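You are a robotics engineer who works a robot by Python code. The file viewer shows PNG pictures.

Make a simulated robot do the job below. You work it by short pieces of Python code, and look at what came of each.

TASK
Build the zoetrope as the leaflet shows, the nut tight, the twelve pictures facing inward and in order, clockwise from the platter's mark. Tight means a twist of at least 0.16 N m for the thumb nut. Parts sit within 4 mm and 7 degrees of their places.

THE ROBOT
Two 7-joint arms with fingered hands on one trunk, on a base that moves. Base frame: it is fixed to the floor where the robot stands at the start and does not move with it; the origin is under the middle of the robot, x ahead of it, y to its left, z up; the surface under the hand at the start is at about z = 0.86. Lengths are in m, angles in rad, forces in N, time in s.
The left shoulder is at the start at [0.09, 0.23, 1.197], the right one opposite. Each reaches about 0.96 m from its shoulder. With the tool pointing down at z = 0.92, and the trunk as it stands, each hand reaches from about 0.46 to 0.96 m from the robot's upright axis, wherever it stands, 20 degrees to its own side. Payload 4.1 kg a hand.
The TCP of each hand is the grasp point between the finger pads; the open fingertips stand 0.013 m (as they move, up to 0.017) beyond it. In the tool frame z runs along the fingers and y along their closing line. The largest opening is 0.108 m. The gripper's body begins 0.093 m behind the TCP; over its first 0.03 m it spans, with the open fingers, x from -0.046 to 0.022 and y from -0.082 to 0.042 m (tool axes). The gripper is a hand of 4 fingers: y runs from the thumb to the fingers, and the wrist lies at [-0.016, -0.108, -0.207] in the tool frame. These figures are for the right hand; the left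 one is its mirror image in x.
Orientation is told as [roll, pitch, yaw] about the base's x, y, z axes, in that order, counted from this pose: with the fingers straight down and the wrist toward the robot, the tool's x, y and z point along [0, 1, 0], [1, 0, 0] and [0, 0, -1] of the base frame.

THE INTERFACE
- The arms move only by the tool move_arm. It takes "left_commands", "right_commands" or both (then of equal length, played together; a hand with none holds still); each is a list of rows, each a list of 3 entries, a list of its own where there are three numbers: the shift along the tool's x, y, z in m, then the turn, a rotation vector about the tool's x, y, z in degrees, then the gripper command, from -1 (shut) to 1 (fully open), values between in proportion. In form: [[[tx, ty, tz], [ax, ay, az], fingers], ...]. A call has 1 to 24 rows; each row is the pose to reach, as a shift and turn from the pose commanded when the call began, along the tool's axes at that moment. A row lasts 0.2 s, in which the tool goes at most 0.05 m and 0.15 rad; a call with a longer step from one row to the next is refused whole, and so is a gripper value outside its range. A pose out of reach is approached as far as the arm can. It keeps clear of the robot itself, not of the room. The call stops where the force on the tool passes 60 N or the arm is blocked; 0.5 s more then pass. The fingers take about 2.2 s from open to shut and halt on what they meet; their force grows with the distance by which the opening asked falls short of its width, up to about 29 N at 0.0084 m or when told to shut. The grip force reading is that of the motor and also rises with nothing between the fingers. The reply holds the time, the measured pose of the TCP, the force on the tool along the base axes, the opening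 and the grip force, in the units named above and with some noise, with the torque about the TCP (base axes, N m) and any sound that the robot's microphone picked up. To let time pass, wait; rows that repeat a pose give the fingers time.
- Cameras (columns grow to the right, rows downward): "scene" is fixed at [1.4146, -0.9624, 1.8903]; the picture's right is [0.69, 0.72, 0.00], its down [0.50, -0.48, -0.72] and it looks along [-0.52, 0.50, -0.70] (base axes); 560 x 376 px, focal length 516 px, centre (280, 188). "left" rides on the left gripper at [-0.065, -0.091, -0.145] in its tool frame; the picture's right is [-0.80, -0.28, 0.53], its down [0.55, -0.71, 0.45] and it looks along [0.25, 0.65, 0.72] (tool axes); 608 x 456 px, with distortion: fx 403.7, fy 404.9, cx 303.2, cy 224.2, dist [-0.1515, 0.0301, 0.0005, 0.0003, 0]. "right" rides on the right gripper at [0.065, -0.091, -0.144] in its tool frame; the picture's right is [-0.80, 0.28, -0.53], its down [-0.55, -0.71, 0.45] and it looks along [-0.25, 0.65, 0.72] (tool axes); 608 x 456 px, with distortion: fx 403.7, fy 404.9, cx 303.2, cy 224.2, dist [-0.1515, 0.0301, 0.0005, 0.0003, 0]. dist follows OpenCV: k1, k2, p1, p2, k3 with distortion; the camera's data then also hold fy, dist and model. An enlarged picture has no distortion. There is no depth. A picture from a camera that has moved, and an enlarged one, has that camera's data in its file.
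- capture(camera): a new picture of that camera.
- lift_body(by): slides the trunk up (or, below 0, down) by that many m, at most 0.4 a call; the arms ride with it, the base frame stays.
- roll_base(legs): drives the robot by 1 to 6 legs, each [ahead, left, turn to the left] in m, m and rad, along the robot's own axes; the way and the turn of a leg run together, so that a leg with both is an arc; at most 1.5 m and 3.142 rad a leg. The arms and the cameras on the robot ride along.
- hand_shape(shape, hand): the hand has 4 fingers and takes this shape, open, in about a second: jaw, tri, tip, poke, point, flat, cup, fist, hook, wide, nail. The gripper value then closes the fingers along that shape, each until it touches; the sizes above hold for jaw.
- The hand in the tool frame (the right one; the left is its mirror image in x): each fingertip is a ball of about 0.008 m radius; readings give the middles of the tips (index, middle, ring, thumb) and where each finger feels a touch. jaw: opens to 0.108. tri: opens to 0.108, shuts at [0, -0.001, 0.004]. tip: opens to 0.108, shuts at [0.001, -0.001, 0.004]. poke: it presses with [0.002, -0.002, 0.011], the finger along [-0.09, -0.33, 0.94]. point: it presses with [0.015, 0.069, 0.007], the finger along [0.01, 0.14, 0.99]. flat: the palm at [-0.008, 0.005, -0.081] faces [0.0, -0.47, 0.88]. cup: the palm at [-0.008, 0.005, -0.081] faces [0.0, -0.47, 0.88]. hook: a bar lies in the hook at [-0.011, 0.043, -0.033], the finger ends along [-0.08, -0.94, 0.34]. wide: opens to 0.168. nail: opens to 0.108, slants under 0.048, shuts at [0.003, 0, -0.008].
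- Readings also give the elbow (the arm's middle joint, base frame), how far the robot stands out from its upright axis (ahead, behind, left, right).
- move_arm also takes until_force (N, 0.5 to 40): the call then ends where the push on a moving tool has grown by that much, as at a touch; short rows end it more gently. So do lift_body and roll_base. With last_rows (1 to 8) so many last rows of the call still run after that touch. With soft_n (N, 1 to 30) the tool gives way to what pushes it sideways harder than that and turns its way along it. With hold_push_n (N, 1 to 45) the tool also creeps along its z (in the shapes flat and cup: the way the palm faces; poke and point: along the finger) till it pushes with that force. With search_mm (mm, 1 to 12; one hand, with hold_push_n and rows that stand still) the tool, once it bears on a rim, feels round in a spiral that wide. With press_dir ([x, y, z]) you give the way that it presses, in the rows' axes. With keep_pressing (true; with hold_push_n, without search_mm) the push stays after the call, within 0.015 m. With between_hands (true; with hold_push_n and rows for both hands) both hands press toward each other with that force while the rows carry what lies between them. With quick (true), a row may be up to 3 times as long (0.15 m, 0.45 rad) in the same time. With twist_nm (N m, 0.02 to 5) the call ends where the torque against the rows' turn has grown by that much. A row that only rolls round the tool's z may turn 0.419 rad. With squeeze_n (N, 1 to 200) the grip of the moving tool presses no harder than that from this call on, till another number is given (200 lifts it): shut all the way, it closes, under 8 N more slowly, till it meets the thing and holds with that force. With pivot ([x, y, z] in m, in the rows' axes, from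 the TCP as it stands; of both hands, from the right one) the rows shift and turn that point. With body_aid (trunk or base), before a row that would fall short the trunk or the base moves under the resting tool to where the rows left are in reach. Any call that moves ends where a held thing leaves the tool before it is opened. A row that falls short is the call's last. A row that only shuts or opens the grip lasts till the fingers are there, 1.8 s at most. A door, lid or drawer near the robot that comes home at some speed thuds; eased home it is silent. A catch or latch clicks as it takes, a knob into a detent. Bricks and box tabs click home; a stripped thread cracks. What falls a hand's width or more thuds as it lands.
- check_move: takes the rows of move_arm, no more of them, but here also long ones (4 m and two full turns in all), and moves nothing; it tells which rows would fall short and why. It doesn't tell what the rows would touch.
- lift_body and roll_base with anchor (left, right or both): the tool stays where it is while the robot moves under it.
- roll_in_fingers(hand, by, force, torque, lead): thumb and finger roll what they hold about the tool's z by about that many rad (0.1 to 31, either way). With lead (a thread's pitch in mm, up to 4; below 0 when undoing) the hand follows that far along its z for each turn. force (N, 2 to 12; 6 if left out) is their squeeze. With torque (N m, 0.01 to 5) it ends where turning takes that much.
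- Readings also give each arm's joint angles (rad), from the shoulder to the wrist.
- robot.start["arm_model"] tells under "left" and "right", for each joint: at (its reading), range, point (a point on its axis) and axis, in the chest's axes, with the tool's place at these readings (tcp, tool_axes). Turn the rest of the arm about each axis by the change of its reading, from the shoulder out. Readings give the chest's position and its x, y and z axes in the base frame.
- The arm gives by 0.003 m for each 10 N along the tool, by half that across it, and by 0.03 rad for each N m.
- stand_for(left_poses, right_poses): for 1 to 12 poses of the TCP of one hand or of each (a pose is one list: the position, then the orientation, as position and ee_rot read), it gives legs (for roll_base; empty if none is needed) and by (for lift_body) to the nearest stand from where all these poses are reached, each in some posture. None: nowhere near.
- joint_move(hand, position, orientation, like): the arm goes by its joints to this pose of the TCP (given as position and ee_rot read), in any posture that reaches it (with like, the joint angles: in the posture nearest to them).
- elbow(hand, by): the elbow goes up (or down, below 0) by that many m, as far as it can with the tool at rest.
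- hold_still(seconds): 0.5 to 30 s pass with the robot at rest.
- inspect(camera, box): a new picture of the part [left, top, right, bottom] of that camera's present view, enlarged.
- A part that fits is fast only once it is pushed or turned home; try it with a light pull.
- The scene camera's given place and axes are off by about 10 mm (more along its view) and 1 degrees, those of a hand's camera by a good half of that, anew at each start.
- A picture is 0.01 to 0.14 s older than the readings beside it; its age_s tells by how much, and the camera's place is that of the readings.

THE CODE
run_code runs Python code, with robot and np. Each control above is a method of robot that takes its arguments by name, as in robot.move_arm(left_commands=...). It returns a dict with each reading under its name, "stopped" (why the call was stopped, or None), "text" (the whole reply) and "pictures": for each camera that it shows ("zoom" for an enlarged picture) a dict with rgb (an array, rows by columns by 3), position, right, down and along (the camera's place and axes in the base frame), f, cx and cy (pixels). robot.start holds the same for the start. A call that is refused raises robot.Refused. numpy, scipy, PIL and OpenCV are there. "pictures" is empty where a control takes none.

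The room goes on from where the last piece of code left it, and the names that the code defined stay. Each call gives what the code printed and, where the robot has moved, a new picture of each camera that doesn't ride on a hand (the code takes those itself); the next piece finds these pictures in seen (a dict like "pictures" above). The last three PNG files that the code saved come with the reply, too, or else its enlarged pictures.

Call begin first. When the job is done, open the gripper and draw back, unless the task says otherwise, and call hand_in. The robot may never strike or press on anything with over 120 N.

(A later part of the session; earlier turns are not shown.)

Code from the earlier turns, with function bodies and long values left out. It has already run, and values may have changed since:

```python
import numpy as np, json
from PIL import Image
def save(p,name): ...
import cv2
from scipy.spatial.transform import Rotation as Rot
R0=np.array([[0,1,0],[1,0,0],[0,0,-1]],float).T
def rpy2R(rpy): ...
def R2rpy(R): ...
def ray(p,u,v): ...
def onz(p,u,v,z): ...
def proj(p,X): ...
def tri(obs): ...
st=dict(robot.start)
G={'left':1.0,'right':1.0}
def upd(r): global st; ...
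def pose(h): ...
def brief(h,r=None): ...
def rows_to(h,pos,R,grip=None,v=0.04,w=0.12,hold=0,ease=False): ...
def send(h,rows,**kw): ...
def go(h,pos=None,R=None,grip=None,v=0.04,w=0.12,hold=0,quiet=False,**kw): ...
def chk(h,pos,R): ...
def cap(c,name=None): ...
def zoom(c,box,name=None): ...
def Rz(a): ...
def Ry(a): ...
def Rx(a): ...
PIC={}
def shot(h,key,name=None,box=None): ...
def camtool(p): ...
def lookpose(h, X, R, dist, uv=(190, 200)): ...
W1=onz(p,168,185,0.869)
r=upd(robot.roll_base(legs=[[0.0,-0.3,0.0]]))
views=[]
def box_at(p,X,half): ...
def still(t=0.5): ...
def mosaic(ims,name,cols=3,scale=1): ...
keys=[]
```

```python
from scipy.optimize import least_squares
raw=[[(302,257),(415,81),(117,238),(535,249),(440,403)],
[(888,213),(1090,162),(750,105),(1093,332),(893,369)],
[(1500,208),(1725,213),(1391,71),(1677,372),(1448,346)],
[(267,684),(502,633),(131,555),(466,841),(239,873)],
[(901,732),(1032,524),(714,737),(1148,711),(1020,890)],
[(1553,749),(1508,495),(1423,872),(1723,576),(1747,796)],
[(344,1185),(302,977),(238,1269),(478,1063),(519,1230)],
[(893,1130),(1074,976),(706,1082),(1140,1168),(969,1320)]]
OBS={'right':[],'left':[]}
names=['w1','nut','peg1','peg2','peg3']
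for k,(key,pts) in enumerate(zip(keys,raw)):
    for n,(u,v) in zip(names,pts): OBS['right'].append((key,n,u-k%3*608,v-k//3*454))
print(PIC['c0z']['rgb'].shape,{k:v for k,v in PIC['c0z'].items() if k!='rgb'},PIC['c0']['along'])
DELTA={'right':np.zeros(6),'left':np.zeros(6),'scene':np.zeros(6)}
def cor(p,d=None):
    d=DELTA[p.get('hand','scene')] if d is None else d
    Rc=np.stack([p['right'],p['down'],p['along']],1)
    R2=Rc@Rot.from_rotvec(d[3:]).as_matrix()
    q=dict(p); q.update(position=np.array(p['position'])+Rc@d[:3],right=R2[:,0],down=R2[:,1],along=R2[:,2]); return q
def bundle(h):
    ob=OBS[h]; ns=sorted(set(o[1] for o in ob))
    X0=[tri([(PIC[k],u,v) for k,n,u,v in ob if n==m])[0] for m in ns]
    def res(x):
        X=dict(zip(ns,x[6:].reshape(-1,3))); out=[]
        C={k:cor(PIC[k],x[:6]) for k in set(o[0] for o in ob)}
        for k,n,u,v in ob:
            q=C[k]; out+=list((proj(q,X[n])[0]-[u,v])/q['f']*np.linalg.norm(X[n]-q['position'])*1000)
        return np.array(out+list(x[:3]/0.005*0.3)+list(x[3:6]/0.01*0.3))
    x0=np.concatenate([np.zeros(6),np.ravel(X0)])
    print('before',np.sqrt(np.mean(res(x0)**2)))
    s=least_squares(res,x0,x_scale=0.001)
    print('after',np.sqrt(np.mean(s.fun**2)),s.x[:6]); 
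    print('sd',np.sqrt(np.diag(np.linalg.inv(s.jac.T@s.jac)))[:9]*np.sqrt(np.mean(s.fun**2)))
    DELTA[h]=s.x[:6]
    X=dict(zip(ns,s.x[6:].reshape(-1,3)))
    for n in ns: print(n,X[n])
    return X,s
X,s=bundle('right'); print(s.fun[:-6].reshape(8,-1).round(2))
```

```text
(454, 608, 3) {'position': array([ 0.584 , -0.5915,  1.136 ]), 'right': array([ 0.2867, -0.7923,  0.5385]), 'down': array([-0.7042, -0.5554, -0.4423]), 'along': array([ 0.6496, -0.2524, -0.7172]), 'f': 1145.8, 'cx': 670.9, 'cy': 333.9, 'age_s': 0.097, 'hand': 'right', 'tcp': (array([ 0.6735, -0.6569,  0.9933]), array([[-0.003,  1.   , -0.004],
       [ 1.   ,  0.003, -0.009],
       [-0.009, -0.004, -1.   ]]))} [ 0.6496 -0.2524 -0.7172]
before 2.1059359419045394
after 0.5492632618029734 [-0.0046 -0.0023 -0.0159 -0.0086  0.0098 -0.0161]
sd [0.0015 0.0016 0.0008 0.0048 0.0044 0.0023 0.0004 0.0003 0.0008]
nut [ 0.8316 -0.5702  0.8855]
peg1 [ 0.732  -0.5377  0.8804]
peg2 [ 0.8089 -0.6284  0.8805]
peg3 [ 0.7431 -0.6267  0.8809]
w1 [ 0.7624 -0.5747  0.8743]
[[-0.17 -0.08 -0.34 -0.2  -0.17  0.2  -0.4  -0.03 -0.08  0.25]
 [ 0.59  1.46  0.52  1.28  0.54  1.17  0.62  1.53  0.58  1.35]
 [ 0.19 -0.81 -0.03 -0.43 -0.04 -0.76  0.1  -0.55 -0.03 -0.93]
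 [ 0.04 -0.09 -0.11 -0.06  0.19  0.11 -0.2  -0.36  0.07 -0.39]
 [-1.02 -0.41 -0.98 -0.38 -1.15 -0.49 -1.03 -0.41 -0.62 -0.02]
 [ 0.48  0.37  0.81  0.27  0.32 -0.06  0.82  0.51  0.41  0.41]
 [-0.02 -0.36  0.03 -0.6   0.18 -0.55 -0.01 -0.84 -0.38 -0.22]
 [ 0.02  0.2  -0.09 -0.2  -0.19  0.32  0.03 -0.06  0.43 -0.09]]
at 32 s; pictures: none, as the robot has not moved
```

```python
for i in range(6):
    r=still(); p=shot('right','tmp')
    g=p['rgb'].min(2).astype(float); u,v=proj(cor(p),X['w1'])[0].astype(int)
    m=g[v-25:v+25,u-25:u+25]>200; yy,xx=np.nonzero(m)
    print(np.array(r['right_position']),r['right_ee_rot'],p['position'],p['along'],p['right'],xx.mean()+u-25,yy.mean()+v-25)
def tips(h,tcp=None):
    P,R=tcp or pose(h); return P+np.array(st[h+'_fingertips'])@R.T
z=shot('right','tmp',None,[230,150,450,456])
im=z['rgb'].copy()
for q,c in ((z,(0,0,255)),(cor(z),(0,255,0))):
    for t in tips('right'):
        u,v=proj(q,t)[0]; rr=0.008*q['f']/((t-q['position'])@q['along'])
        cv2.circle(im,(int(u),int(v)),int(rr),c,1)
Image.fromarray(cv2.resize(im,None,fx=2,fy=2)).save('a.png')
```

```text
[ 0.7584 -0.6378  1.0289] [-0.001, -0.008, 0.349] [ 0.6496 -0.6075  1.1723] [ 0.7013 -0.0109 -0.7128] [ 0.5334 -0.6554  0.5347] 148.62677725118482 294.5829383886256
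[ 0.7584 -0.6377  1.029 ] [-0.001, -0.008, 0.349] [ 0.6495 -0.6075  1.1724] [ 0.7013 -0.0108 -0.7128] [ 0.5334 -0.6554  0.5347] 148.68595041322314 294.56906729634
[ 0.7584 -0.6377  1.029 ] [-0.001, -0.008, 0.349] [ 0.6495 -0.6075  1.1724] [ 0.7014 -0.0108 -0.7127] [ 0.5334 -0.6554  0.5347] 148.69158878504672 294.6670560747664
[ 0.7584 -0.6377  1.029 ] [-0.001, -0.008, 0.349] [ 0.6495 -0.6075  1.1724] [ 0.7014 -0.0108 -0.7127] [ 0.5334 -0.6554  0.5347] 148.70286396181385 294.62768496420045
[ 0.7584 -0.6377  1.029 ] [-0.001, -0.008, 0.349] [ 0.6495 -0.6075  1.1724] [ 0.7014 -0.0108 -0.7127] [ 0.5334 -0.6554  0.5347] 148.71058823529413 294.6364705882353
[ 0.7584 -0.6377  1.029 ] [-0.001, -0.008, 0.349] [ 0.6495 -0.6075  1.1724] [ 0.7014 -0.0108 -0.7127] [ 0.5334 -0.6554  0.5347] 148.65919811320754 294.5943396226415
at 35 s; pictures: scene, a.png
```

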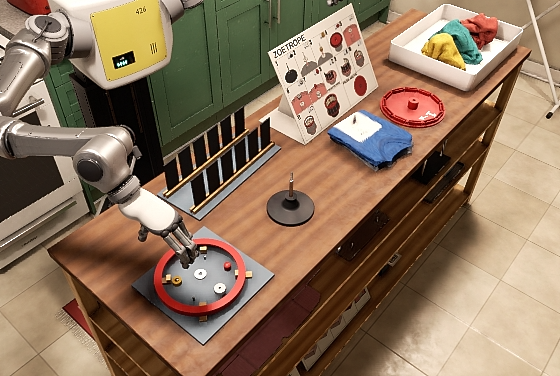

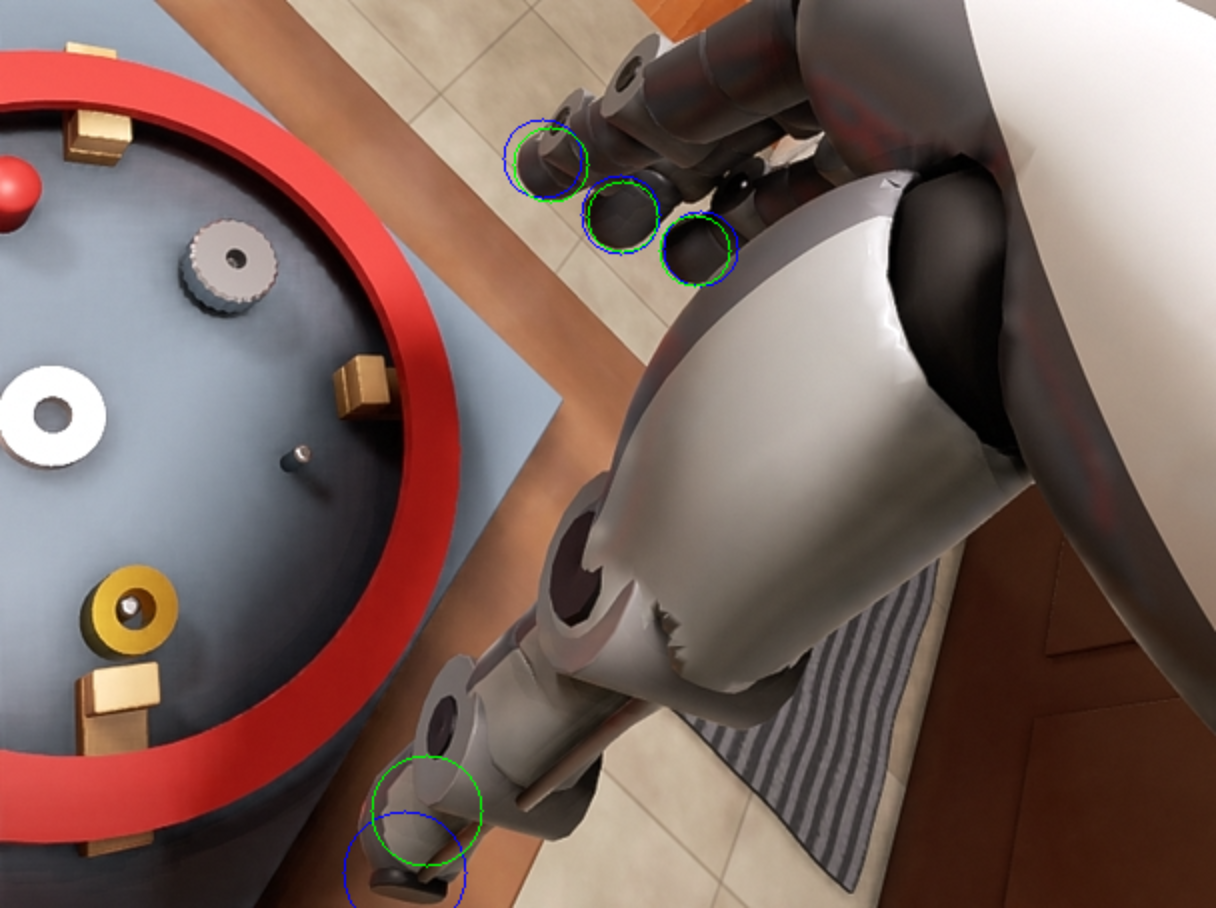

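```python
from scipy.ndimage import map_coordinates, gaussian_filter
def circ(c,r,n=72,a0=0,a1=360):
    a=np.radians(np.linspace(a0,a1,n,endpoint=False)); return np.array(c)+r*np.stack([np.cos(a),np.sin(a),0*a],1)
def chan(p,mode):
    f=p['rgb'].astype(float)
    if mode=='white': g=f.min(2)
    elif mode=='red': g=f[...,0]-f[...,1]
    elif mode=='R': g=f[...,0]
    elif mode=='yellow': g=f[...,0]-f[...,2]
    else: g=f.mean(2)
    return gaussian_filter(g,0.8)
def fitcircle(ps,c,r,pol,mode='white',fixz=True,fixr=False,sr=(8,4,2.5),arc=(0,360),ming=4,n=90):
    # pol=+1: inside brighter
    ps=[cor(p) for p in ps]; gs=[chan(p,mode) for p in ps]; x=np.array([*c,r],float)
    for s in sr:
        E=[]
        for p,g in zip(ps,gs):
            a=circ(x[:3],x[3],n,*arc); uv=proj(p,a); uo=proj(p,circ(x[:3],x[3]+0.0005,n,*arc))
            tg=proj(p,circ(x[:3],x[3],n,arc[0]+0.5,arc[1]+0.5))-uv
            nr=np.stack([tg[:,1],-tg[:,0]],1); nr/=np.linalg.norm(nr,axis=1)[:,None]; nr*=np.sign(((uo-uv)*nr).sum(1))[:,None]
            t=np.arange(-s,s+.01,0.25); q=uv[:,None]+nr[:,None]*t[None,:,None]
            val=map_coordinates(g,[q[...,1],q[...,0]],order=1,cval=np.nan)
            gr=-pol*np.gradient(val,0.25,axis=1) if pol else np.abs(np.gradient(val,0.25,axis=1))
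            gr=np.nan_to_num(gr); k=gr.argmax(1); ok=(gr.max(1)>ming)&(k>0)&(k<len(t)-1)
            e=q[np.arange(n),k][ok]
            if len(e): E.append((p['position'],np.array([ray(p,*u)[1] for u in e])))
        free=[0,1]+([] if fixz else [2])+([] if fixr else [3])
        def res(y):
            xx=x.copy(); xx[free]=y; out=[]
            for o,d in E:
                Pz=o+d*((xx[2]-o[2])/d[:,2])[:,None]; out+=list(np.linalg.norm(Pz[:,:2]-xx[:2],axis=1)-xx[3])
            return np.array(out)*1000
        so=least_squares(res,x[free],loss='cauchy',f_scale=0.25,x_scale=0.001); x[free]=so.x
    return x,(len(so.fun),round(float(np.median(np.abs(so.fun))),3))
def draw(p,curves,pts=(),scale=1):
    q=cor(p); im=cv2.resize(p['rgb'],None,fx=scale,fy=scale,interpolation=cv2.INTER_CUBIC) if scale!=1 else p['rgb'].copy()
    for c in curves:
        uv=(proj(q,c)+0.5)*scale-0.5; cv2.polylines(im,[np.round(uv*16).astype(np.int32)],True,(0,255,0),1,cv2.LINE_AA,4)
    for x in pts:
        u,v=(proj(q,x)[0]+0.5)*scale-0.5; cv2.drawMarker(im,(int(round(u)),int(round(v))),(0,255,255),cv2.MARKER_CROSS,9,1)
    return im
for k in keys:
    print(k,fitcircle([PIC[k]],X['w1'],0.015,1,sr=(12,6,3)),fitcircle([PIC[k]],X['w1'],0.0055,-1,sr=(8,4,3)))
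q=cor(PIC['t1a']); c=onz(q,220,303,X['w1'][2]); print(c)
print(fitcircle([PIC['t1a']],c,0.015,1,sr=(12,6,3)),fitcircle([PIC['t1a']],c,0.0055,-1,sr=(8,4,3)))
print(fitcircle([PIC['t1a']],onz(q,541,156,X['w1'][2]),0.015,1,sr=(12,6,3)),fitcircle([PIC['t1a']],onz(q,541,156,X['w1'][2]),0.0055,-1,sr=(8,4,3)))
mosaic([PIC[k] for k in ['c0','c1','c5','c4','c6','c7']],'a.png',3)
```

```text
c0z (array([ 0.7626, -0.5749,  0.8743,  0.014 ]), (90, 0.062)) (array([ 0.7626, -0.5749,  0.8743,  0.0052]), (90, 0.034))
c1z (array([ 0.7623, -0.5734,  0.8743,  0.014 ]), (90, 0.039)) (array([ 0.7623, -0.5734,  0.8743,  0.0052]), (90, 0.011))
c2z (array([ 0.7623, -0.5755,  0.8743,  0.014 ]), (90, 0.061)) (array([ 0.7623, -0.5755,  0.8743,  0.0052]), (90, 0.007))
c5z (array([ 0.7623, -0.575 ,  0.8743,  0.014 ]), (90, 0.065)) (array([ 0.7623, -0.5749,  0.8743,  0.0052]), (90, 0.003))
c4z (array([ 0.7628, -0.5758,  0.8743,  0.014 ]), (90, 0.036)) (array([ 0.7627, -0.5758,  0.8743,  0.0052]), (90, 0.033))
c6z (array([ 0.7628, -0.5745,  0.8743,  0.014 ]), (90, 0.024)) (array([ 0.7629, -0.5745,  0.8743,  0.0052]), (90, 0.042))
c3z (array([ 0.762 , -0.5748,  0.8743,  0.014 ]), (90, 0.02)) (array([ 0.762 , -0.5748,  0.8743,  0.0052]), (90, 0.013))
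c7z (array([ 0.7624, -0.5745,  0.8743,  0.014 ]), (90, 0.043)) (array([ 0.7624, -0.5745,  0.8743,  0.0052]), (90, 0.031))
[ 0.6751 -0.5393  0.8743]
(array([ 0.6761, -0.5395,  0.8743,  0.0138]), (52, 0.007)) (array([ 0.6762, -0.5395,  0.8743,  0.0053]), (61, 0.048))
(array([ 0.7616, -0.5748,  0.8743,  0.014 ]), (90, 0.053)) (array([ 0.7616, -0.5748,  0.8743,  0.0052]), (90, 0.042))
at 35 s; pictures: a.png
```

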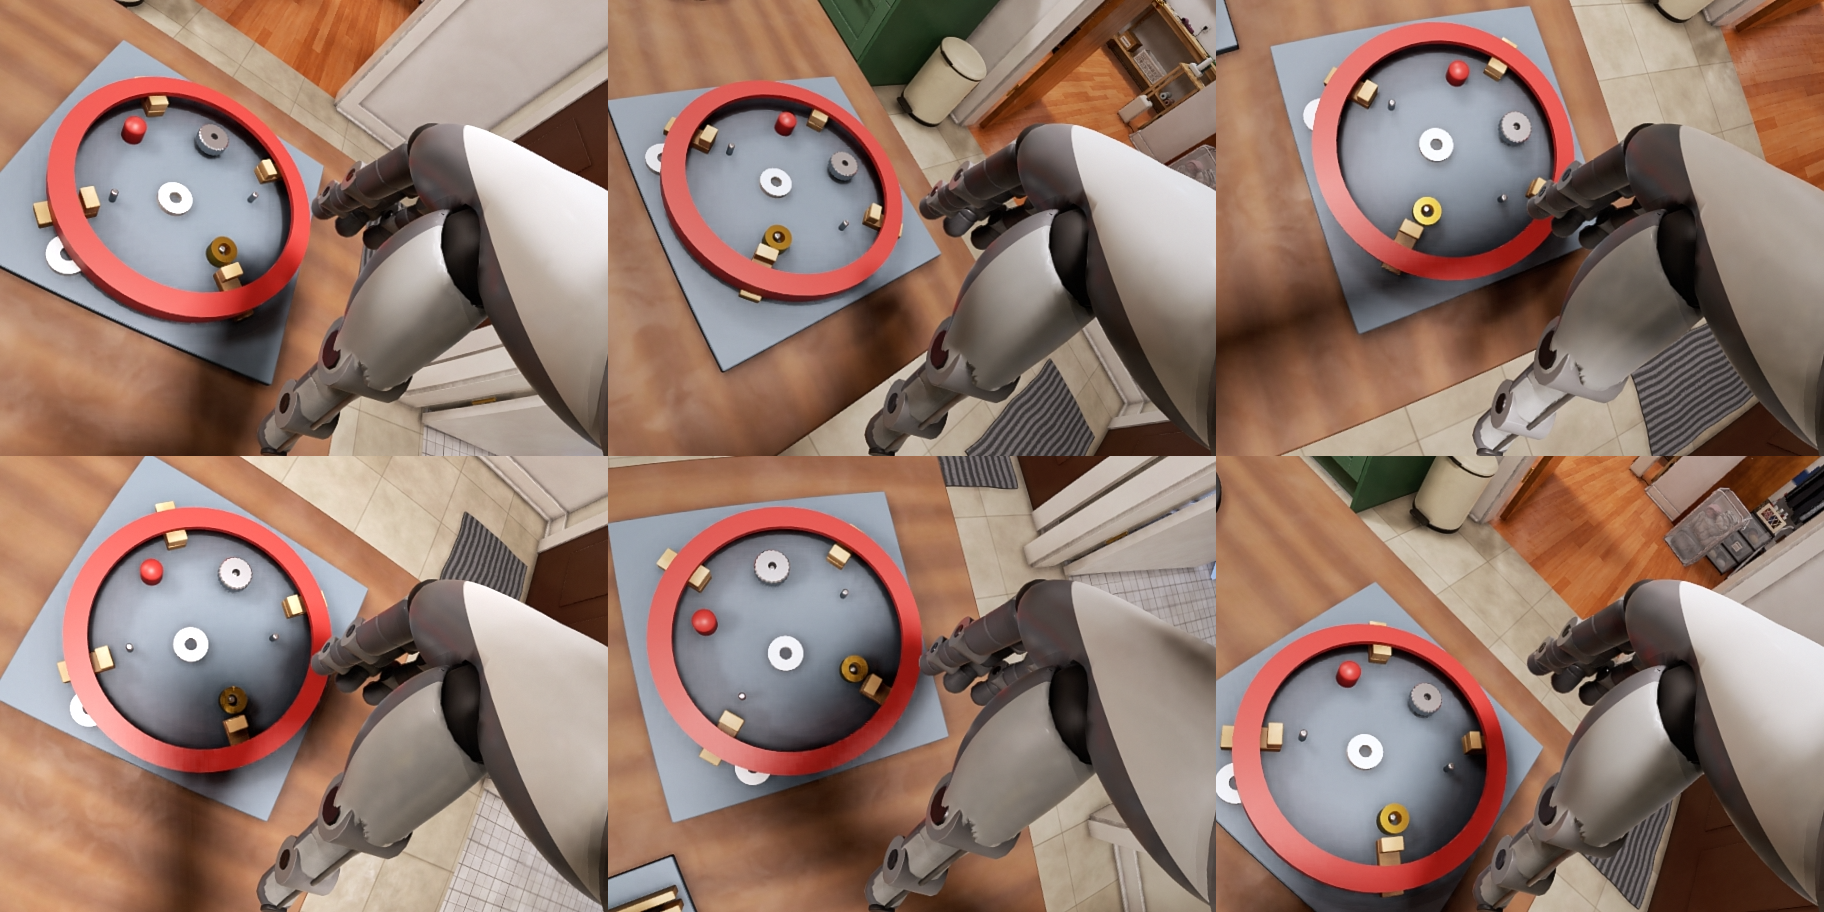

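```python
ks=['c0','c1','c5','c4','c6','c7','c3']
q=cor(PIC['c4'])
pts=np.array([onz(q,u,v-456,0.9) for u,v in [(64,630),(331,640),(190,507),(200,771),(89,640),(310,630)]]); print(pts)
c0=np.array([0.772,-0.579,0.9])
for z0 in (0.895,0.9,0.905):
    c0[2]=z0
    print(fitcircle([PIC[k] for k in ['c4','c6','c5']],c0,0.1,1,'red',fixz=False,sr=(8,5,3)),fitcircle([PIC[k] for k in ['c4','c6','c5']],c0,0.083,-1,'red',fixz=False,sr=(8,5,3)))
print('tray corner',tri([(cor(PIC[k]),u,v) for k,u,v in [('c0',124,41),('c7',1376-1216,582-456)]]))
print('tray corner',tri([(cor(PIC[k]),u,v) for k,u,v in [('c0',323,164),('c1',834-608,77),('c5',1530-1216,7),('c4',368,590-456),('c6',885-608,492-456),('c7',1543-1216,748-456)]]))
print('tray corner',tri([(cor(PIC[k]),u,v) for k,u,v in [('c0',270,383),('c1',722-608,370),('c5',1360-1216,332),('c4',267,821-456),('c6',948-608,736-456)]]))
print('spacer',fitcircle([PIC[k] for k in ['c1z','c2z','c5z','c7z','c3z']],X['peg3']+[0,0,0.004],0.0055,-1,'yellow',fixz=False))
print('spacer',fitcircle([PIC[k] for k in ['c1z','c2z','c5z','c7z','c3z']],X['peg3']+[0,0,0.004],0.011,1,'yellow',fixz=False))
print('nut',fitcircle([PIC[k] for k in keys],X['nut'],0.003,-1,'gray',fixz=False))
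print('nut',fitcircle([PIC[k] for k in ['c5z','c4z','c6z']],X['nut'],0.013,1,'gray',fixz=True))
print('cap',tri([(cor(PIC[k]),u,v) for k,u,v in [('c0z',176,42),('c1z',915-608,33),('c2z',1584-1216,55),('c4z',778-608,508-454),('c6z',1300-1216,650-454),('c3z',125,1073-908)]]))
```

```text
[[ 0.7132 -0.498   0.9   ]
 [ 0.8296 -0.6679  0.9   ]
 [ 0.847  -0.5116  0.9   ]
 [ 0.683  -0.6344  0.9   ]
 [ 0.7175 -0.516   0.9   ]
 [ 0.8251 -0.6478  0.9   ]]
(array([ 0.7733, -0.5813,  0.8924,  0.1061]), (256, 0.296)) (array([ 0.7735, -0.5811,  0.8872,  0.0891]), (265, 0.265))
(array([ 0.7733, -0.5813,  0.8924,  0.1061]), (256, 0.342)) (array([ 0.7736, -0.5811,  0.8871,  0.0891]), (265, 0.251))
(array([ 0.7733, -0.5813,  0.8924,  0.1061]), (256, 0.328)) (array([ 0.7736, -0.5812,  0.8871,  0.0891]), (265, 0.268))
tray corner (array([ 0.8849, -0.4432,  0.8639]), [array([-0.3, -0.5]), array([0.2, 0.5])])
tray corner (array([ 0.7535, -0.6112,  1.0593]), [array([ 37.2, -95.6]), array([ 59.6, -17.4]), array([-17.3,  94.4]), array([-66.3,  45.9]), array([ 31.5, 103.8]), array([-23. , -53.5])])
tray corner (array([ 0.6744, -0.7094,  0.8704]), [array([ 1.4, -0.1]), array([2.9, 0.9]), array([-1.3,  0.4]), array([-2.3, -0.9]), array([-0.1,  0.6])])
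spacer (array([ 0.7426, -0.6275,  0.883 ,  0.0052]), (315, 0.116))
spacer (array([ 0.7426, -0.6275,  0.883 ,  0.0109]), (294, 0.117))
nut (array([ 0.8322, -0.5702,  0.8847,  0.0033]), (602, 0.199))
nut (array([ 0.8317, -0.5701,  0.8855,  0.013 ]), (212, 0.226))
cap (array([ 0.7911, -0.5152,  0.8832]), [array([-1.2,  0.6]), array([4.4, 3.5]), array([ 2. , -1.7]), array([-5.4, -0.8]), array([2.4, 2.7]), array([-0.1, -0.3])])
at 35 s; pictures: none, as the robot has not moved
```

```python
B0=np.array([0.75,-0.26,0.92])
sv=[(Rz(20)@R0,0.30,(200,200)),(Rz(65)@R0,0.30,(200,180)),(Rz(-25)@R0,0.33,(200,200)),(Rz(30)@Ry(25)@R0,0.30,(220,200))]
for R,d,uv in sv:
    P=lookpose('right',B0,R,d,uv); print(P,chk('right',P,R)['text'][:160].split('\n')[0])
```

```text
[ 0.6881 -0.3498  1.0156] every row is in reach
[ 0.7729 -0.3791  1.0083] every row is in reach
[ 0.6265 -0.2718  1.0396] every row is in reach
[ 0.7344 -0.3286  1.0421] every row is in reach
at 35 s; pictures: scene
```

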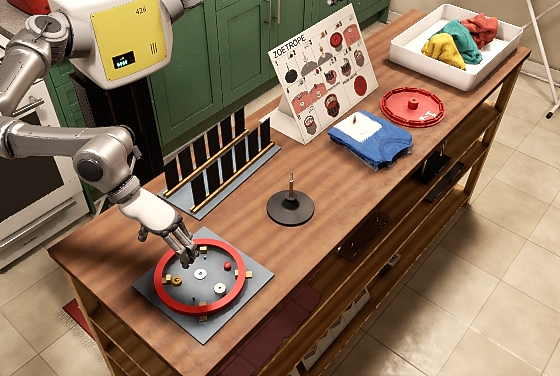

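```python
zs=zoom('scene',[150,95,325,235])
def height(p,ub,vb,ut,vt,zb):
    b=onz(p,ub,vb,zb); o,d=ray(p,ut,vt); t=((b-o)[:2]@d[:2])/(d[:2]@d[:2]); return b,(o+t*d)
print(height(zs,163,302,153,232,0.88)); print(height(zs,422,272,426,207,0.90))
sk=[]
for i,(R,d,uv) in enumerate(sv):
    if i==2: d=0.35
    P=lookpose('right',B0,R,d,uv)+[0,0,0.015]
    go('right',P,R); still()
    p=shot('right',f's{i}'); shot('right',f's{i}z',None,box_at(cor(p),B0,100)); sk.append(f's{i}z')
mosaic([PIC[k] for k in sk],'a.png',2)
```

```text
(array([ 0.5538, -0.4625,  0.88  ]), array([ 0.5546, -0.4612,  0.9766]))
(array([ 0.7176, -0.258 ,  0.9   ]), array([ 0.7195, -0.2562,  0.9888]))
right t 37.3 p [ 0.6911 -0.3503  1.03  ] rot [-0.004  0.001  0.347] F [-0.3 -0.5  0.2] T [-0.02 -0.01  0.01] w 0.1081 gf 0.1 stop None
right t 40.4 p [ 0.7692 -0.3779  1.0224] rot [0.009 0.004 1.131] F [-0.6  0.8 -0.8] T [-0.01  0.   -0.01] w 0.1081 gf 0.1 stop None
right t 44.2 p [ 0.6161 -0.2697  1.071 ] rot [ 0.001 -0.001 -0.436] F [-0.1  0.1  0.7] T [ 0.01 -0.01  0.  ] w 0.1081 gf 0.0 stop None
right t 47.0 p [ 0.731  -0.3287  1.0571] rot [-0.002  0.435  0.519] F [-0.4  0.4 -0.2] T [ 0.   -0.05  0.02] w 0.1081 gf 0.0 stop None
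at 48 s; pictures: scene, a.png
```

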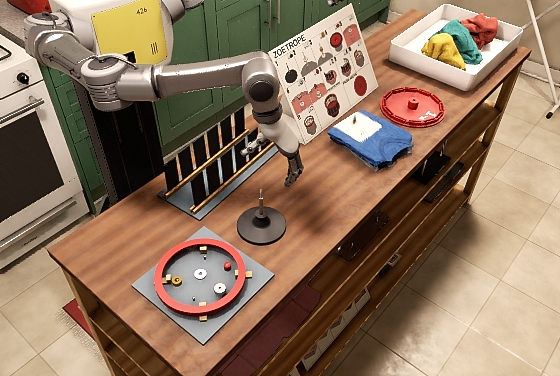

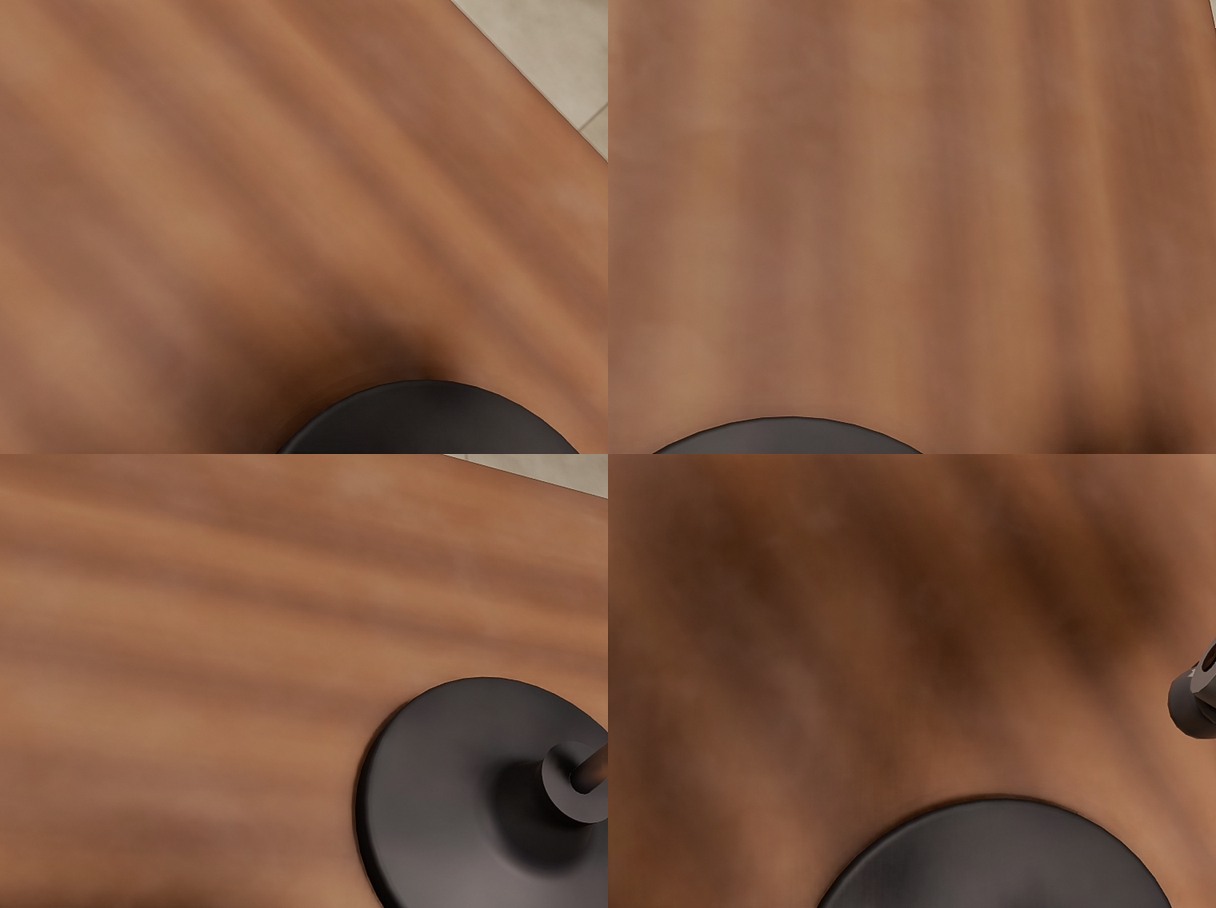

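```python
mosaic([PIC[f's{i}'] for i in range(4)],'a.png',2)
S=seen['scene']; print(onz(S,261,226,0.86))
z=zoom('scene',[150,95,325,255],'b.png')
```

```text
[ 0.7153 -0.3648  0.86  ]
at 48 s; pictures: a.png, b.png
```

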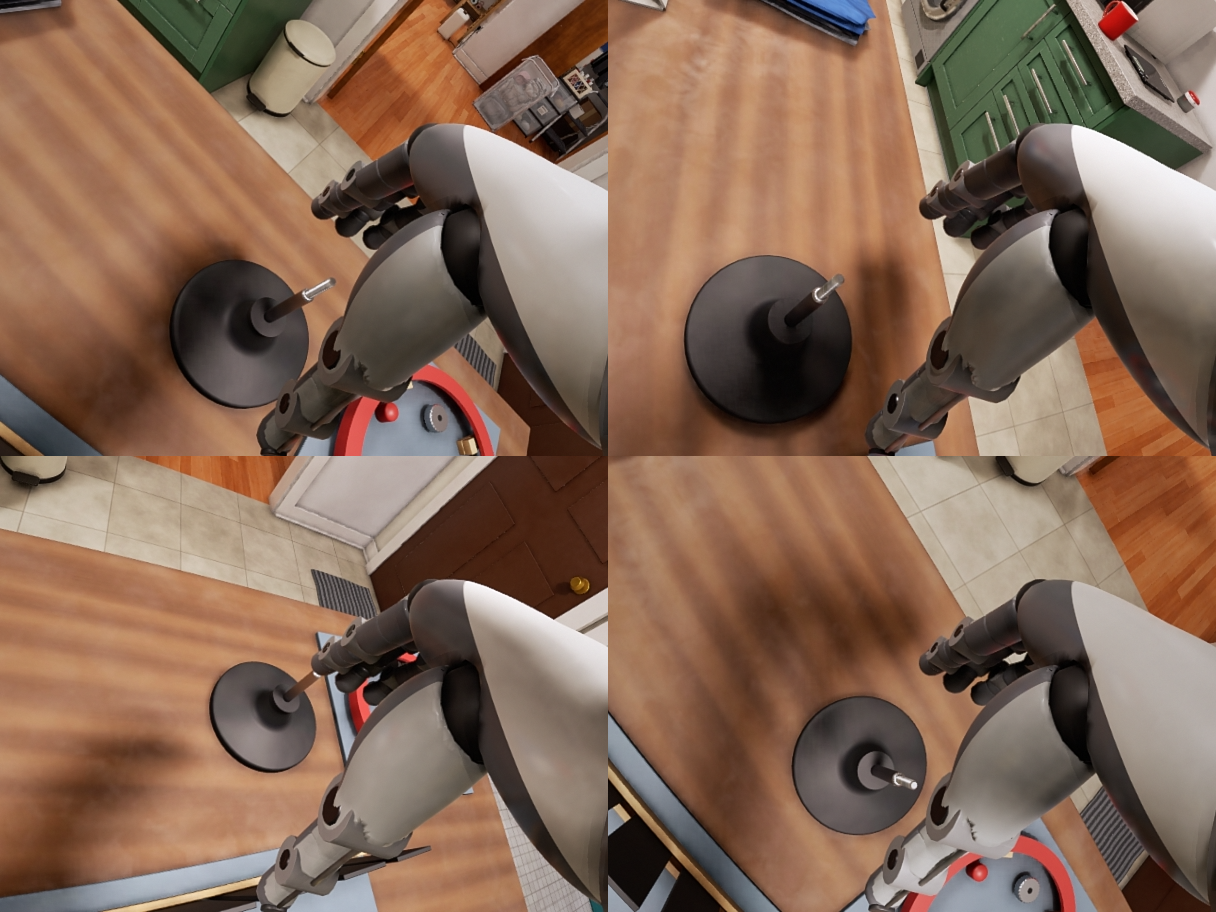

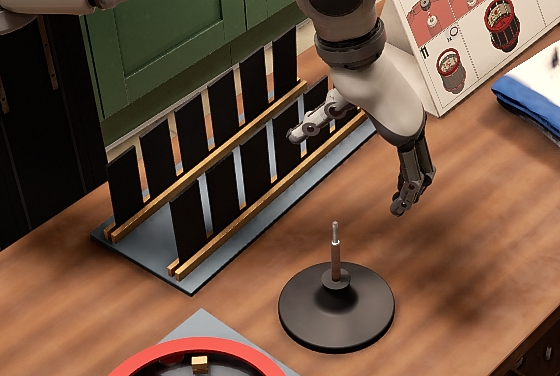

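```python
print(tri([(cor(PIC[k]),u,v) for k,u,v in [('s0',332,282),('s1',840-608,278),('s3',914-608,786-456)]]))
B0=np.array([0.745,-0.365,0.95])
sv=[(Rz(30)@Ry(25)@R0,0.27,(200,200)),(Rz(65)@R0,0.29,(200,180)),(Rz(20)@R0,0.29,(200,200)),(Rz(-25)@R0,0.29,(200,200))]
sk=[]
for i,(R,d,uv) in enumerate(sv):
    P=lookpose('right',B0,R,d,uv); P[2]=max(P[2],1.035)
    go('right',P,R); still()
    p=shot('right',f's{i+4}'); shot('right',f's{i+4}z',None,box_at(cor(p),B0,90)); sk.append(f's{i+4}z')
mosaic([PIC[k] for k in sk],'a.png',2)
```

```text
(array([ 0.7409, -0.3603,  0.995 ]), [array([ 0.5, -0.4]), array([-1.4,  0.2]), array([ 0.4, -0.5])])
right t 48.8 p [ 0.7492 -0.4393  1.0456] rot [-0.002  0.434  0.524] F [-0.7  0.6  0.1] T [ 0.02 -0.01 -0.04] w 0.1081 gf 0.1 stop None
right t 51.1 p [ 0.771  -0.4766  1.0328] rot [ 0.    -0.002  1.128] F [-0.3  0.1  0.8] T [-0.01  0.01  0.01] w 0.1081 gf 0.1 stop None
right t 54.0 p [ 0.6868 -0.4537  1.0408] rot [ 0.003 -0.002  0.353] F [ 0.4  0.5 -0.2] T [0.   0.02 0.01] w 0.1081 gf 0.0 stop None
right t 56.9 p [ 0.6423 -0.3842  1.0347] rot [-0.007  0.001 -0.435] F [ 0.6  0.  -0.6] T [-0.04  0.03  0.02] w 0.1081 gf 0.1 stop None
at 57 s; pictures: scene, a.png
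```

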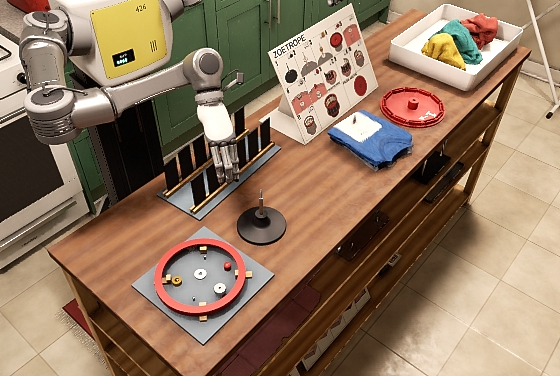

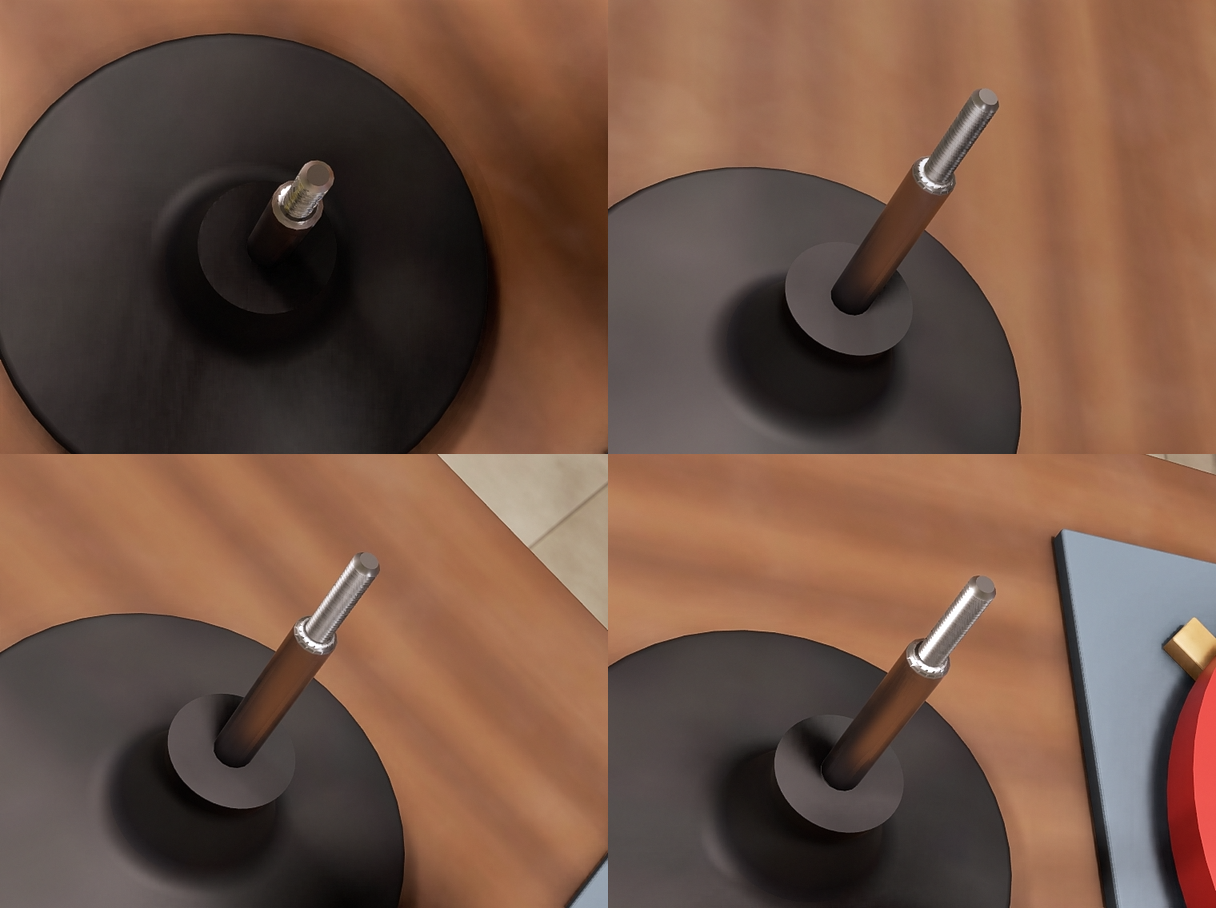

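```python
raw=[[(317,175),(298,204),(268,247)],[(988,97),(935,175),(849,298)],[(368,562),(316,635),(231,751)],[(983,585),(928,657),(839,773)]]
for k,(key,pts) in enumerate(zip(sk,raw)):
    for n,(u,v) in zip(['tip','shoulder','collar'],pts): OBS['right'].append((key,n,u-k%2*608,v-k//2*454))
X,s=bundle('right'); print(s.fun[80:-6].reshape(4,-1).round(2))
for k in sk: print(fitcircle([PIC[k]],X['collar'],0.015,0,'gray',ming=1,sr=(6,3,2)))
print(fitcircle([PIC[k] for k in sk],X['collar']-[0,0,0.035],0.06,-1,'R',fixz=False,sr=(25,12,6,3)))
```

```text
before 1.9853835611130721
after 0.5066000773253655 [-0.0031 -0.003  -0.0156 -0.0105  0.0057 -0.0162]
sd [0.0011 0.0013 0.0007 0.0038 0.0034 0.002  0.0004 0.0003 0.0008]
collar [ 0.7419 -0.3604  0.9091]
nut [ 0.8317 -0.5703  0.8855]
peg1 [ 0.7321 -0.5378  0.8806]
peg2 [ 0.8089 -0.6284  0.8805]
peg3 [ 0.7432 -0.6267  0.8811]
shoulder [ 0.742  -0.3602  0.9662]
tip [ 0.7418 -0.3599  0.9952]
w1 [ 0.7624 -0.5748  0.8744]
[[ 0.34 -0.25  0.27 -0.18  0.09 -0.23]
 [ 0.04 -0.43  0.04 -0.42 -0.06 -0.36]
 [-0.02  0.51  0.04  0.52  0.17  0.65]
 [-0.01  0.15 -0.07  0.07 -0.1  -0.16]]
(array([ 0.7418, -0.3605,  0.9091,  0.0161]), (80, 0.037))
(array([ 0.7423, -0.3605,  0.9091,  0.0161]), (81, 0.048))
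(array([ 0.7428, -0.3598,  0.9091,  0.0161]), (79, 0.016))
(array([ 0.7421, -0.3608,  0.9091,  0.0161]), (78, 0.043))
(array([ 0.7416, -0.3609,  0.8689,  0.0647]), (157, 0.199))
at 57 s; pictures: none, as the robot has not moved
```

```python
SP=np.array([0.742,-0.3602]); 
go('right',[0.74,-0.57,1.04],R0)
r=upd(robot.hand_shape(shape='nail',hand='right')); print(r['text']); G['right']=1.0
def gv(w): return 2*w/0.108-1
def grip(h,g,n=1,**kw):
    r=send(h,[[[0,0,0],[0,0,0],float(g)]]*n,**kw); return r
for w in (0.048,0.038,0.028,0.018):
    r=grip('right',gv(w),3); print(w,r['right_gripper_width'],r['right_fingertips'],r['right_gripper_force'])
r=grip('right',gv(0.038),3)
p=shot('right','tmp','a.png')
z=zoom('scene',[130,150,300,300],'b.png')
```

```text
right t 59.3 p [ 0.7374 -0.5678  1.039 ] rot [ 0.006  0.003 -0.001] F [0.2 0.4 0.1] T [0.02 0.04 0.  ] w 0.1081 gf 0.0 stop None
time: 60.2
left_position: [0.5467, 0.0063, 1.3151]
left_ee_rot: [0.0, 0.002, -0.002]
left_contact_force: [0.7, 0.5, -0.1]
left_torque: [0.0, 0.02, -0.01]
left_gripper_width: 0.1078
left_gripper_force: 0.0
left_shape: jaw
left_fingertips: [[-0.0095, 0.061, 0.0041], [0.01, 0.0615, 0.0041], [0.0286, 0.0617, -0.0002], [0.0071, -0.0614, 0.0019]]
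left_joint angles: [1.808, 1.442, -1.061, 1.604, -1.515, 1.607, -2.534]
left_elbow: [0.2669, 0.2374, 1.352]
right_position: [0.7374, -0.5678, 1.0389]
right_ee_rot: [0.006, 0.002, -0.003]
right_contact_force: [0.1, -0.7, -0.5]
right_torque: [-0.03, -0.02, 0.01]
right_gripper_width: 0.1038
right_gripper_force: 0.0
right_shape: nail
right_fingertips: [[-0.0006, 0.0572, 0.0042], [-0.0093, -0.0036, -0.0446], [-0.0261, -0.0084, -0.0559], [-0.0069, -0.0603, 0.0021]]
right_joint angles: [1.311, 1.079, -1.169, 1.71, 1.093, -1.196, 0.998]
right_elbow: [0.3761, -0.7865, 1.2017]
trunk travel left (down, up): [-0.679, 0.261]
robot x, y, heading: [0.002, -0.2959, -0.004]
stands out: [0.807, 0.293, 0.607, 0.562]
chest position: [-0.0189, -0.2962, 1.1744]
chest axes: [[0.9999, -0.0028, 0.0159], [0.0028, 1.0, -0.0002], [-0.0159, 0.0003, 0.9999]]
0.048 0.0483 [[0.0001, 0.0324, -0.0081], [-0.0103, -0.004, -0.0513], [-0.0267, -0.0079, -0.0594], [-0.002, -0.0323, -0.0093]] 0.0
0.038 0.0379 [[0.0012, 0.028, -0.0084], [-0.0103, -0.004, -0.0513], [-0.0268, -0.0085, -0.06], [-0.0006, -0.0279, -0.0086]] 0.0
0.028 0.0275 [[0.0024, 0.0212, -0.0082], [-0.0098, -0.0039, -0.0513], [-0.0268, -0.0085, -0.06], [0.0004, -0.0214, -0.0091]] 0.0
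0.018 0.0186 [[0.0024, 0.0173, -0.0079], [-0.0098, -0.0039, -0.0513], [-0.0268, -0.0085, -0.06], [0.0012, -0.0171, -0.0098]] 0.0
at 67 s; pictures: scene, a.png, b.png
```

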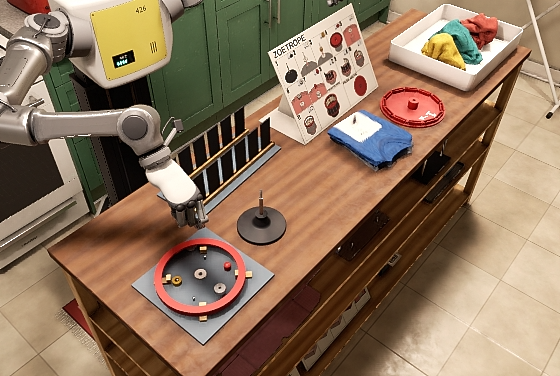

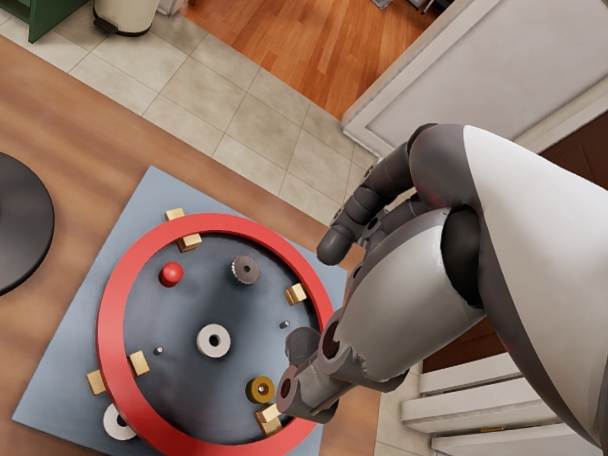

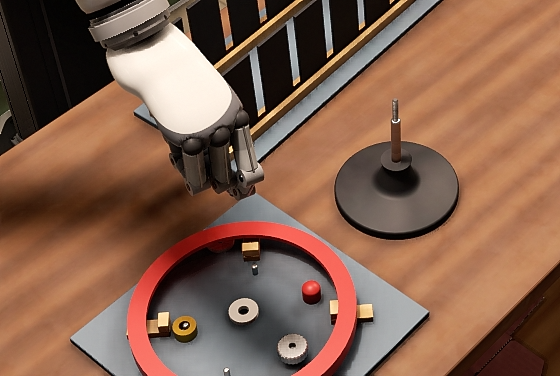

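```python
def settle(h,pos,R,tol=0.0004,rtol=0.005,n=4,quiet=False):
    for i in range(n):
        p0,Rc=pose(h)
        if np.linalg.norm(p0-pos)<tol and Rot.from_matrix(Rc.T@R).magnitude()<rtol: break
        r=go(h,pos,R,hold=2,quiet=True)
        if r['stopped']: break
    if not quiet: brief(h)
def reach(h,pos,R,v=0.04,w=0.12,**kw):
    pos=np.array(pos,float)
    r=go(h,pos,R,v=v,w=w,hold=2,quiet=True)
    if not r['stopped']: settle(h,pos,R,**kw)
    return r
W1=X['w1'].copy()
reach('right',[W1[0],W1[1],0.915],R0)
p=shot('right','tmp'); z=shot('right','w1near',None,box_at(cor(p),W1+[0,0,0.02],110))
f=fitcircle([z],W1,0.014,1,sr=(12,6,3)); print(f)
Image.fromarray(draw(z,[circ(f[0][:3],f[0][3])],tips('right'))).save('a.png')
```

```text
right t 71.6 p [ 0.7625 -0.5745  0.9149] rot [ 0.001 -0.002 -0.002] F [ 0.1 -0.5  0. ] T [-0.01 -0.02 -0.02] w 0.0388 gf 0.1 stop None
(array([ 0.7639, -0.5742,  0.8744,  0.0141]), (89, 0.021))
at 72 s; pictures: scene, a.png
```

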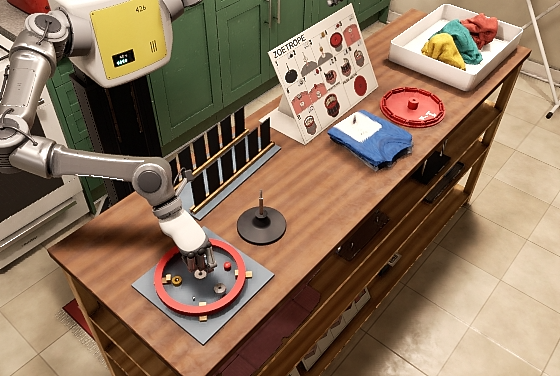

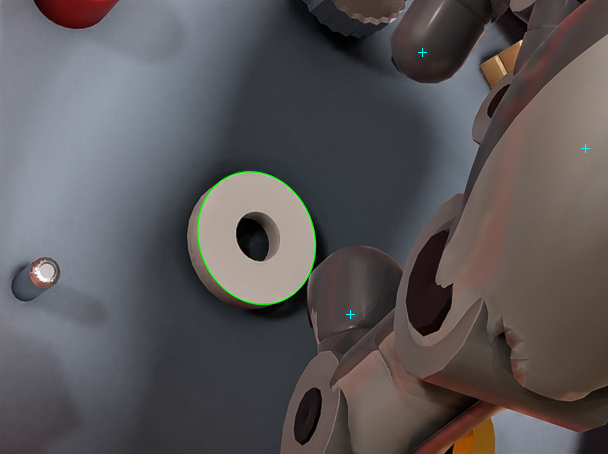

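```python
reach('right',[0.7635,-0.5753,0.879],R0)
def down(h,d,f=3,step=0.002,**kw):
    P,R=pose(h); n=int(np.ceil(d/step)); dv=R.T@np.array([0,0,-d])
    rows=[[list(map(float,dv*i/n)),[0,0,0],G[h]] for i in range(1,n+1)]
    r=send(h,rows,until_force=f,**kw); brief(h); return r
r=down('right',0.016,2.5,0.001); print(r['text'])
z=shot('right','tmp','a.png',[200,200,420,400])
```

```text
right t 75.7 p [ 0.7641 -0.5731  0.88  ] rot [ 0.001 -0.002  0.005] F [ 0.7  0.3 -0.3] T [-0.01 -0.01  0.02] w 0.0388 gf 0.1 stop None
right t 79.0 p [ 0.7638 -0.5751  0.8677] rot [ 0.001 -0.003  0.003] F [ 0.9 -0.8  1.8] T [ 0.03 -0.06 -0.02] w 0.0378 gf 0.0 stop stopped in row 14 (right hand): the force on the tool changed by as much as was asked; the commanded pose now lies on the row's line, as far along as the tool got
time: 79.0
left_position: [0.5457, 0.0065, 1.3137]
left_ee_rot: [0.0, 0.002, -0.002]
left_contact_force: [0.0, 0.6, 0.3]
left_torque: [0.01, 0.0, -0.02]
left_gripper_width: 0.1078
left_gripper_force: 0.2
left_shape: jaw
left_fingertips: [[-0.0095, 0.061, 0.0041], [0.01, 0.0615, 0.0041], [0.0286, 0.0617, -0.0002], [0.0071, -0.0614, 0.0019]]
left_joint angles: [1.808, 1.442, -1.061, 1.606, -1.515, 1.607, -2.532]
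left_elbow: [0.2695, 0.241, 1.3528]
right_position: [0.7638, -0.5751, 0.8677]
right_ee_rot: [0.001, -0.003, 0.003]
right_contact_force: [0.9, -0.8, 1.8]
right_torque: [0.03, -0.06, -0.02]
right_gripper_width: 0.0378
right_gripper_force: 0.0
right_shape: nail
right_fingertips: [[0.0003, 0.0255, -0.0082], [-0.0093, -0.0047, -0.0499], [-0.0268, -0.0085, -0.06], [-0.0015, -0.0268, -0.0086]]
right_touch: [[0.0052, 0.0242, 0.0012], -, -, -]
right_joint angles: [1.098, 0.935, -1.265, 1.525, 0.852, -0.949, 1.038]
right_elbow: [0.3842, -0.7663, 1.1095]
right joints allow a turn about the tool's z of: [2.094, -1.571]
trunk travel left (down, up): [-0.678, 0.262]
robot x, y, heading: [0.002, -0.2959, -0.004]
stands out: [0.831, 0.293, 0.608, 0.544]
chest position: [-0.0178, -0.2964, 1.1727]
chest axes: [[0.9999, -0.0027, 0.0159], [0.0027, 1.0, -0.0004], [-0.0159, 0.0004, 0.9999]]
stopped in row 14 (right hand): the force on the tool changed by as much as was asked; the commanded pose now lies on the row's line, as far along as the tool got
at 79 s; pictures: scene, a.png
```

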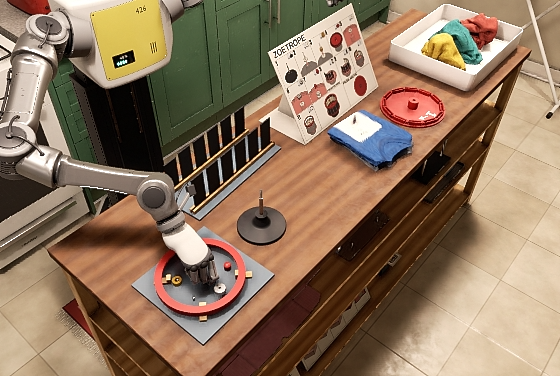

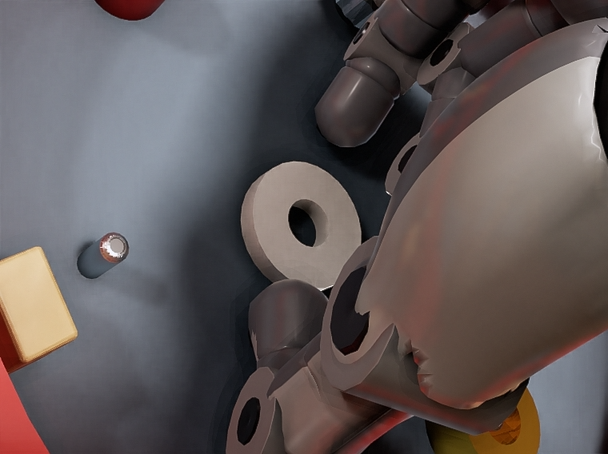

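```python
r=send('right',[[[0,0,0],[0,0,0],-1]]*3,squeeze_n=5,hold_push_n=3); brief('right'); print(r['right_fingertips'],r.get('right_touch'))
z1=shot('right','tmp',None,[230,230,390,360])
r=send('right',[[[0,0,-0.008*i],[0,0,0],-1] for i in range(1,6)]+[[[0,0,-0.04],[0,0,0],-1]]*2); brief('right'); print(r['right_fingertips'],r.get('right_touch'))
z2=shot('right','held',None,[230,230,390,360])
z3=zoom('scene',[170,230,240,290])
mosaic([z1,z2,z3],'a.png',3)
```

```text
right t 80.9 p [ 0.7627 -0.5735  0.8694] rot [ 0.001 -0.002  0.003] F [0.2 0.  1.6] T [0.02 0.   0.06] w 0.0217 gf 5.3 stop None
[[0.0024, 0.0181, -0.0078], [-0.0092, -0.0043, -0.0607], [-0.0268, -0.0062, -0.068], [-0.0007, -0.0202, -0.0093]] [[-0.001, 0.0137, -0.002], None, None, [0.0009, -0.0153, -0.0028]]
right t 82.5 p [ 0.7628 -0.5742  0.9092] rot [ 0.    -0.002  0.003] F [-0.1  0.6  0.4] T [-0.02  0.01 -0.04] w 0.0211 gf 4.8 stop None
[[0.0024, 0.0181, -0.0078], [-0.0086, -0.0033, -0.0612], [-0.0273, -0.0059, -0.0696], [0.0002, -0.0193, -0.0095]] [[-0.001, 0.0131, -0.0017], None, None, [0.0003, -0.0148, -0.0013]]
at 83 s; pictures: scene, a.png
```

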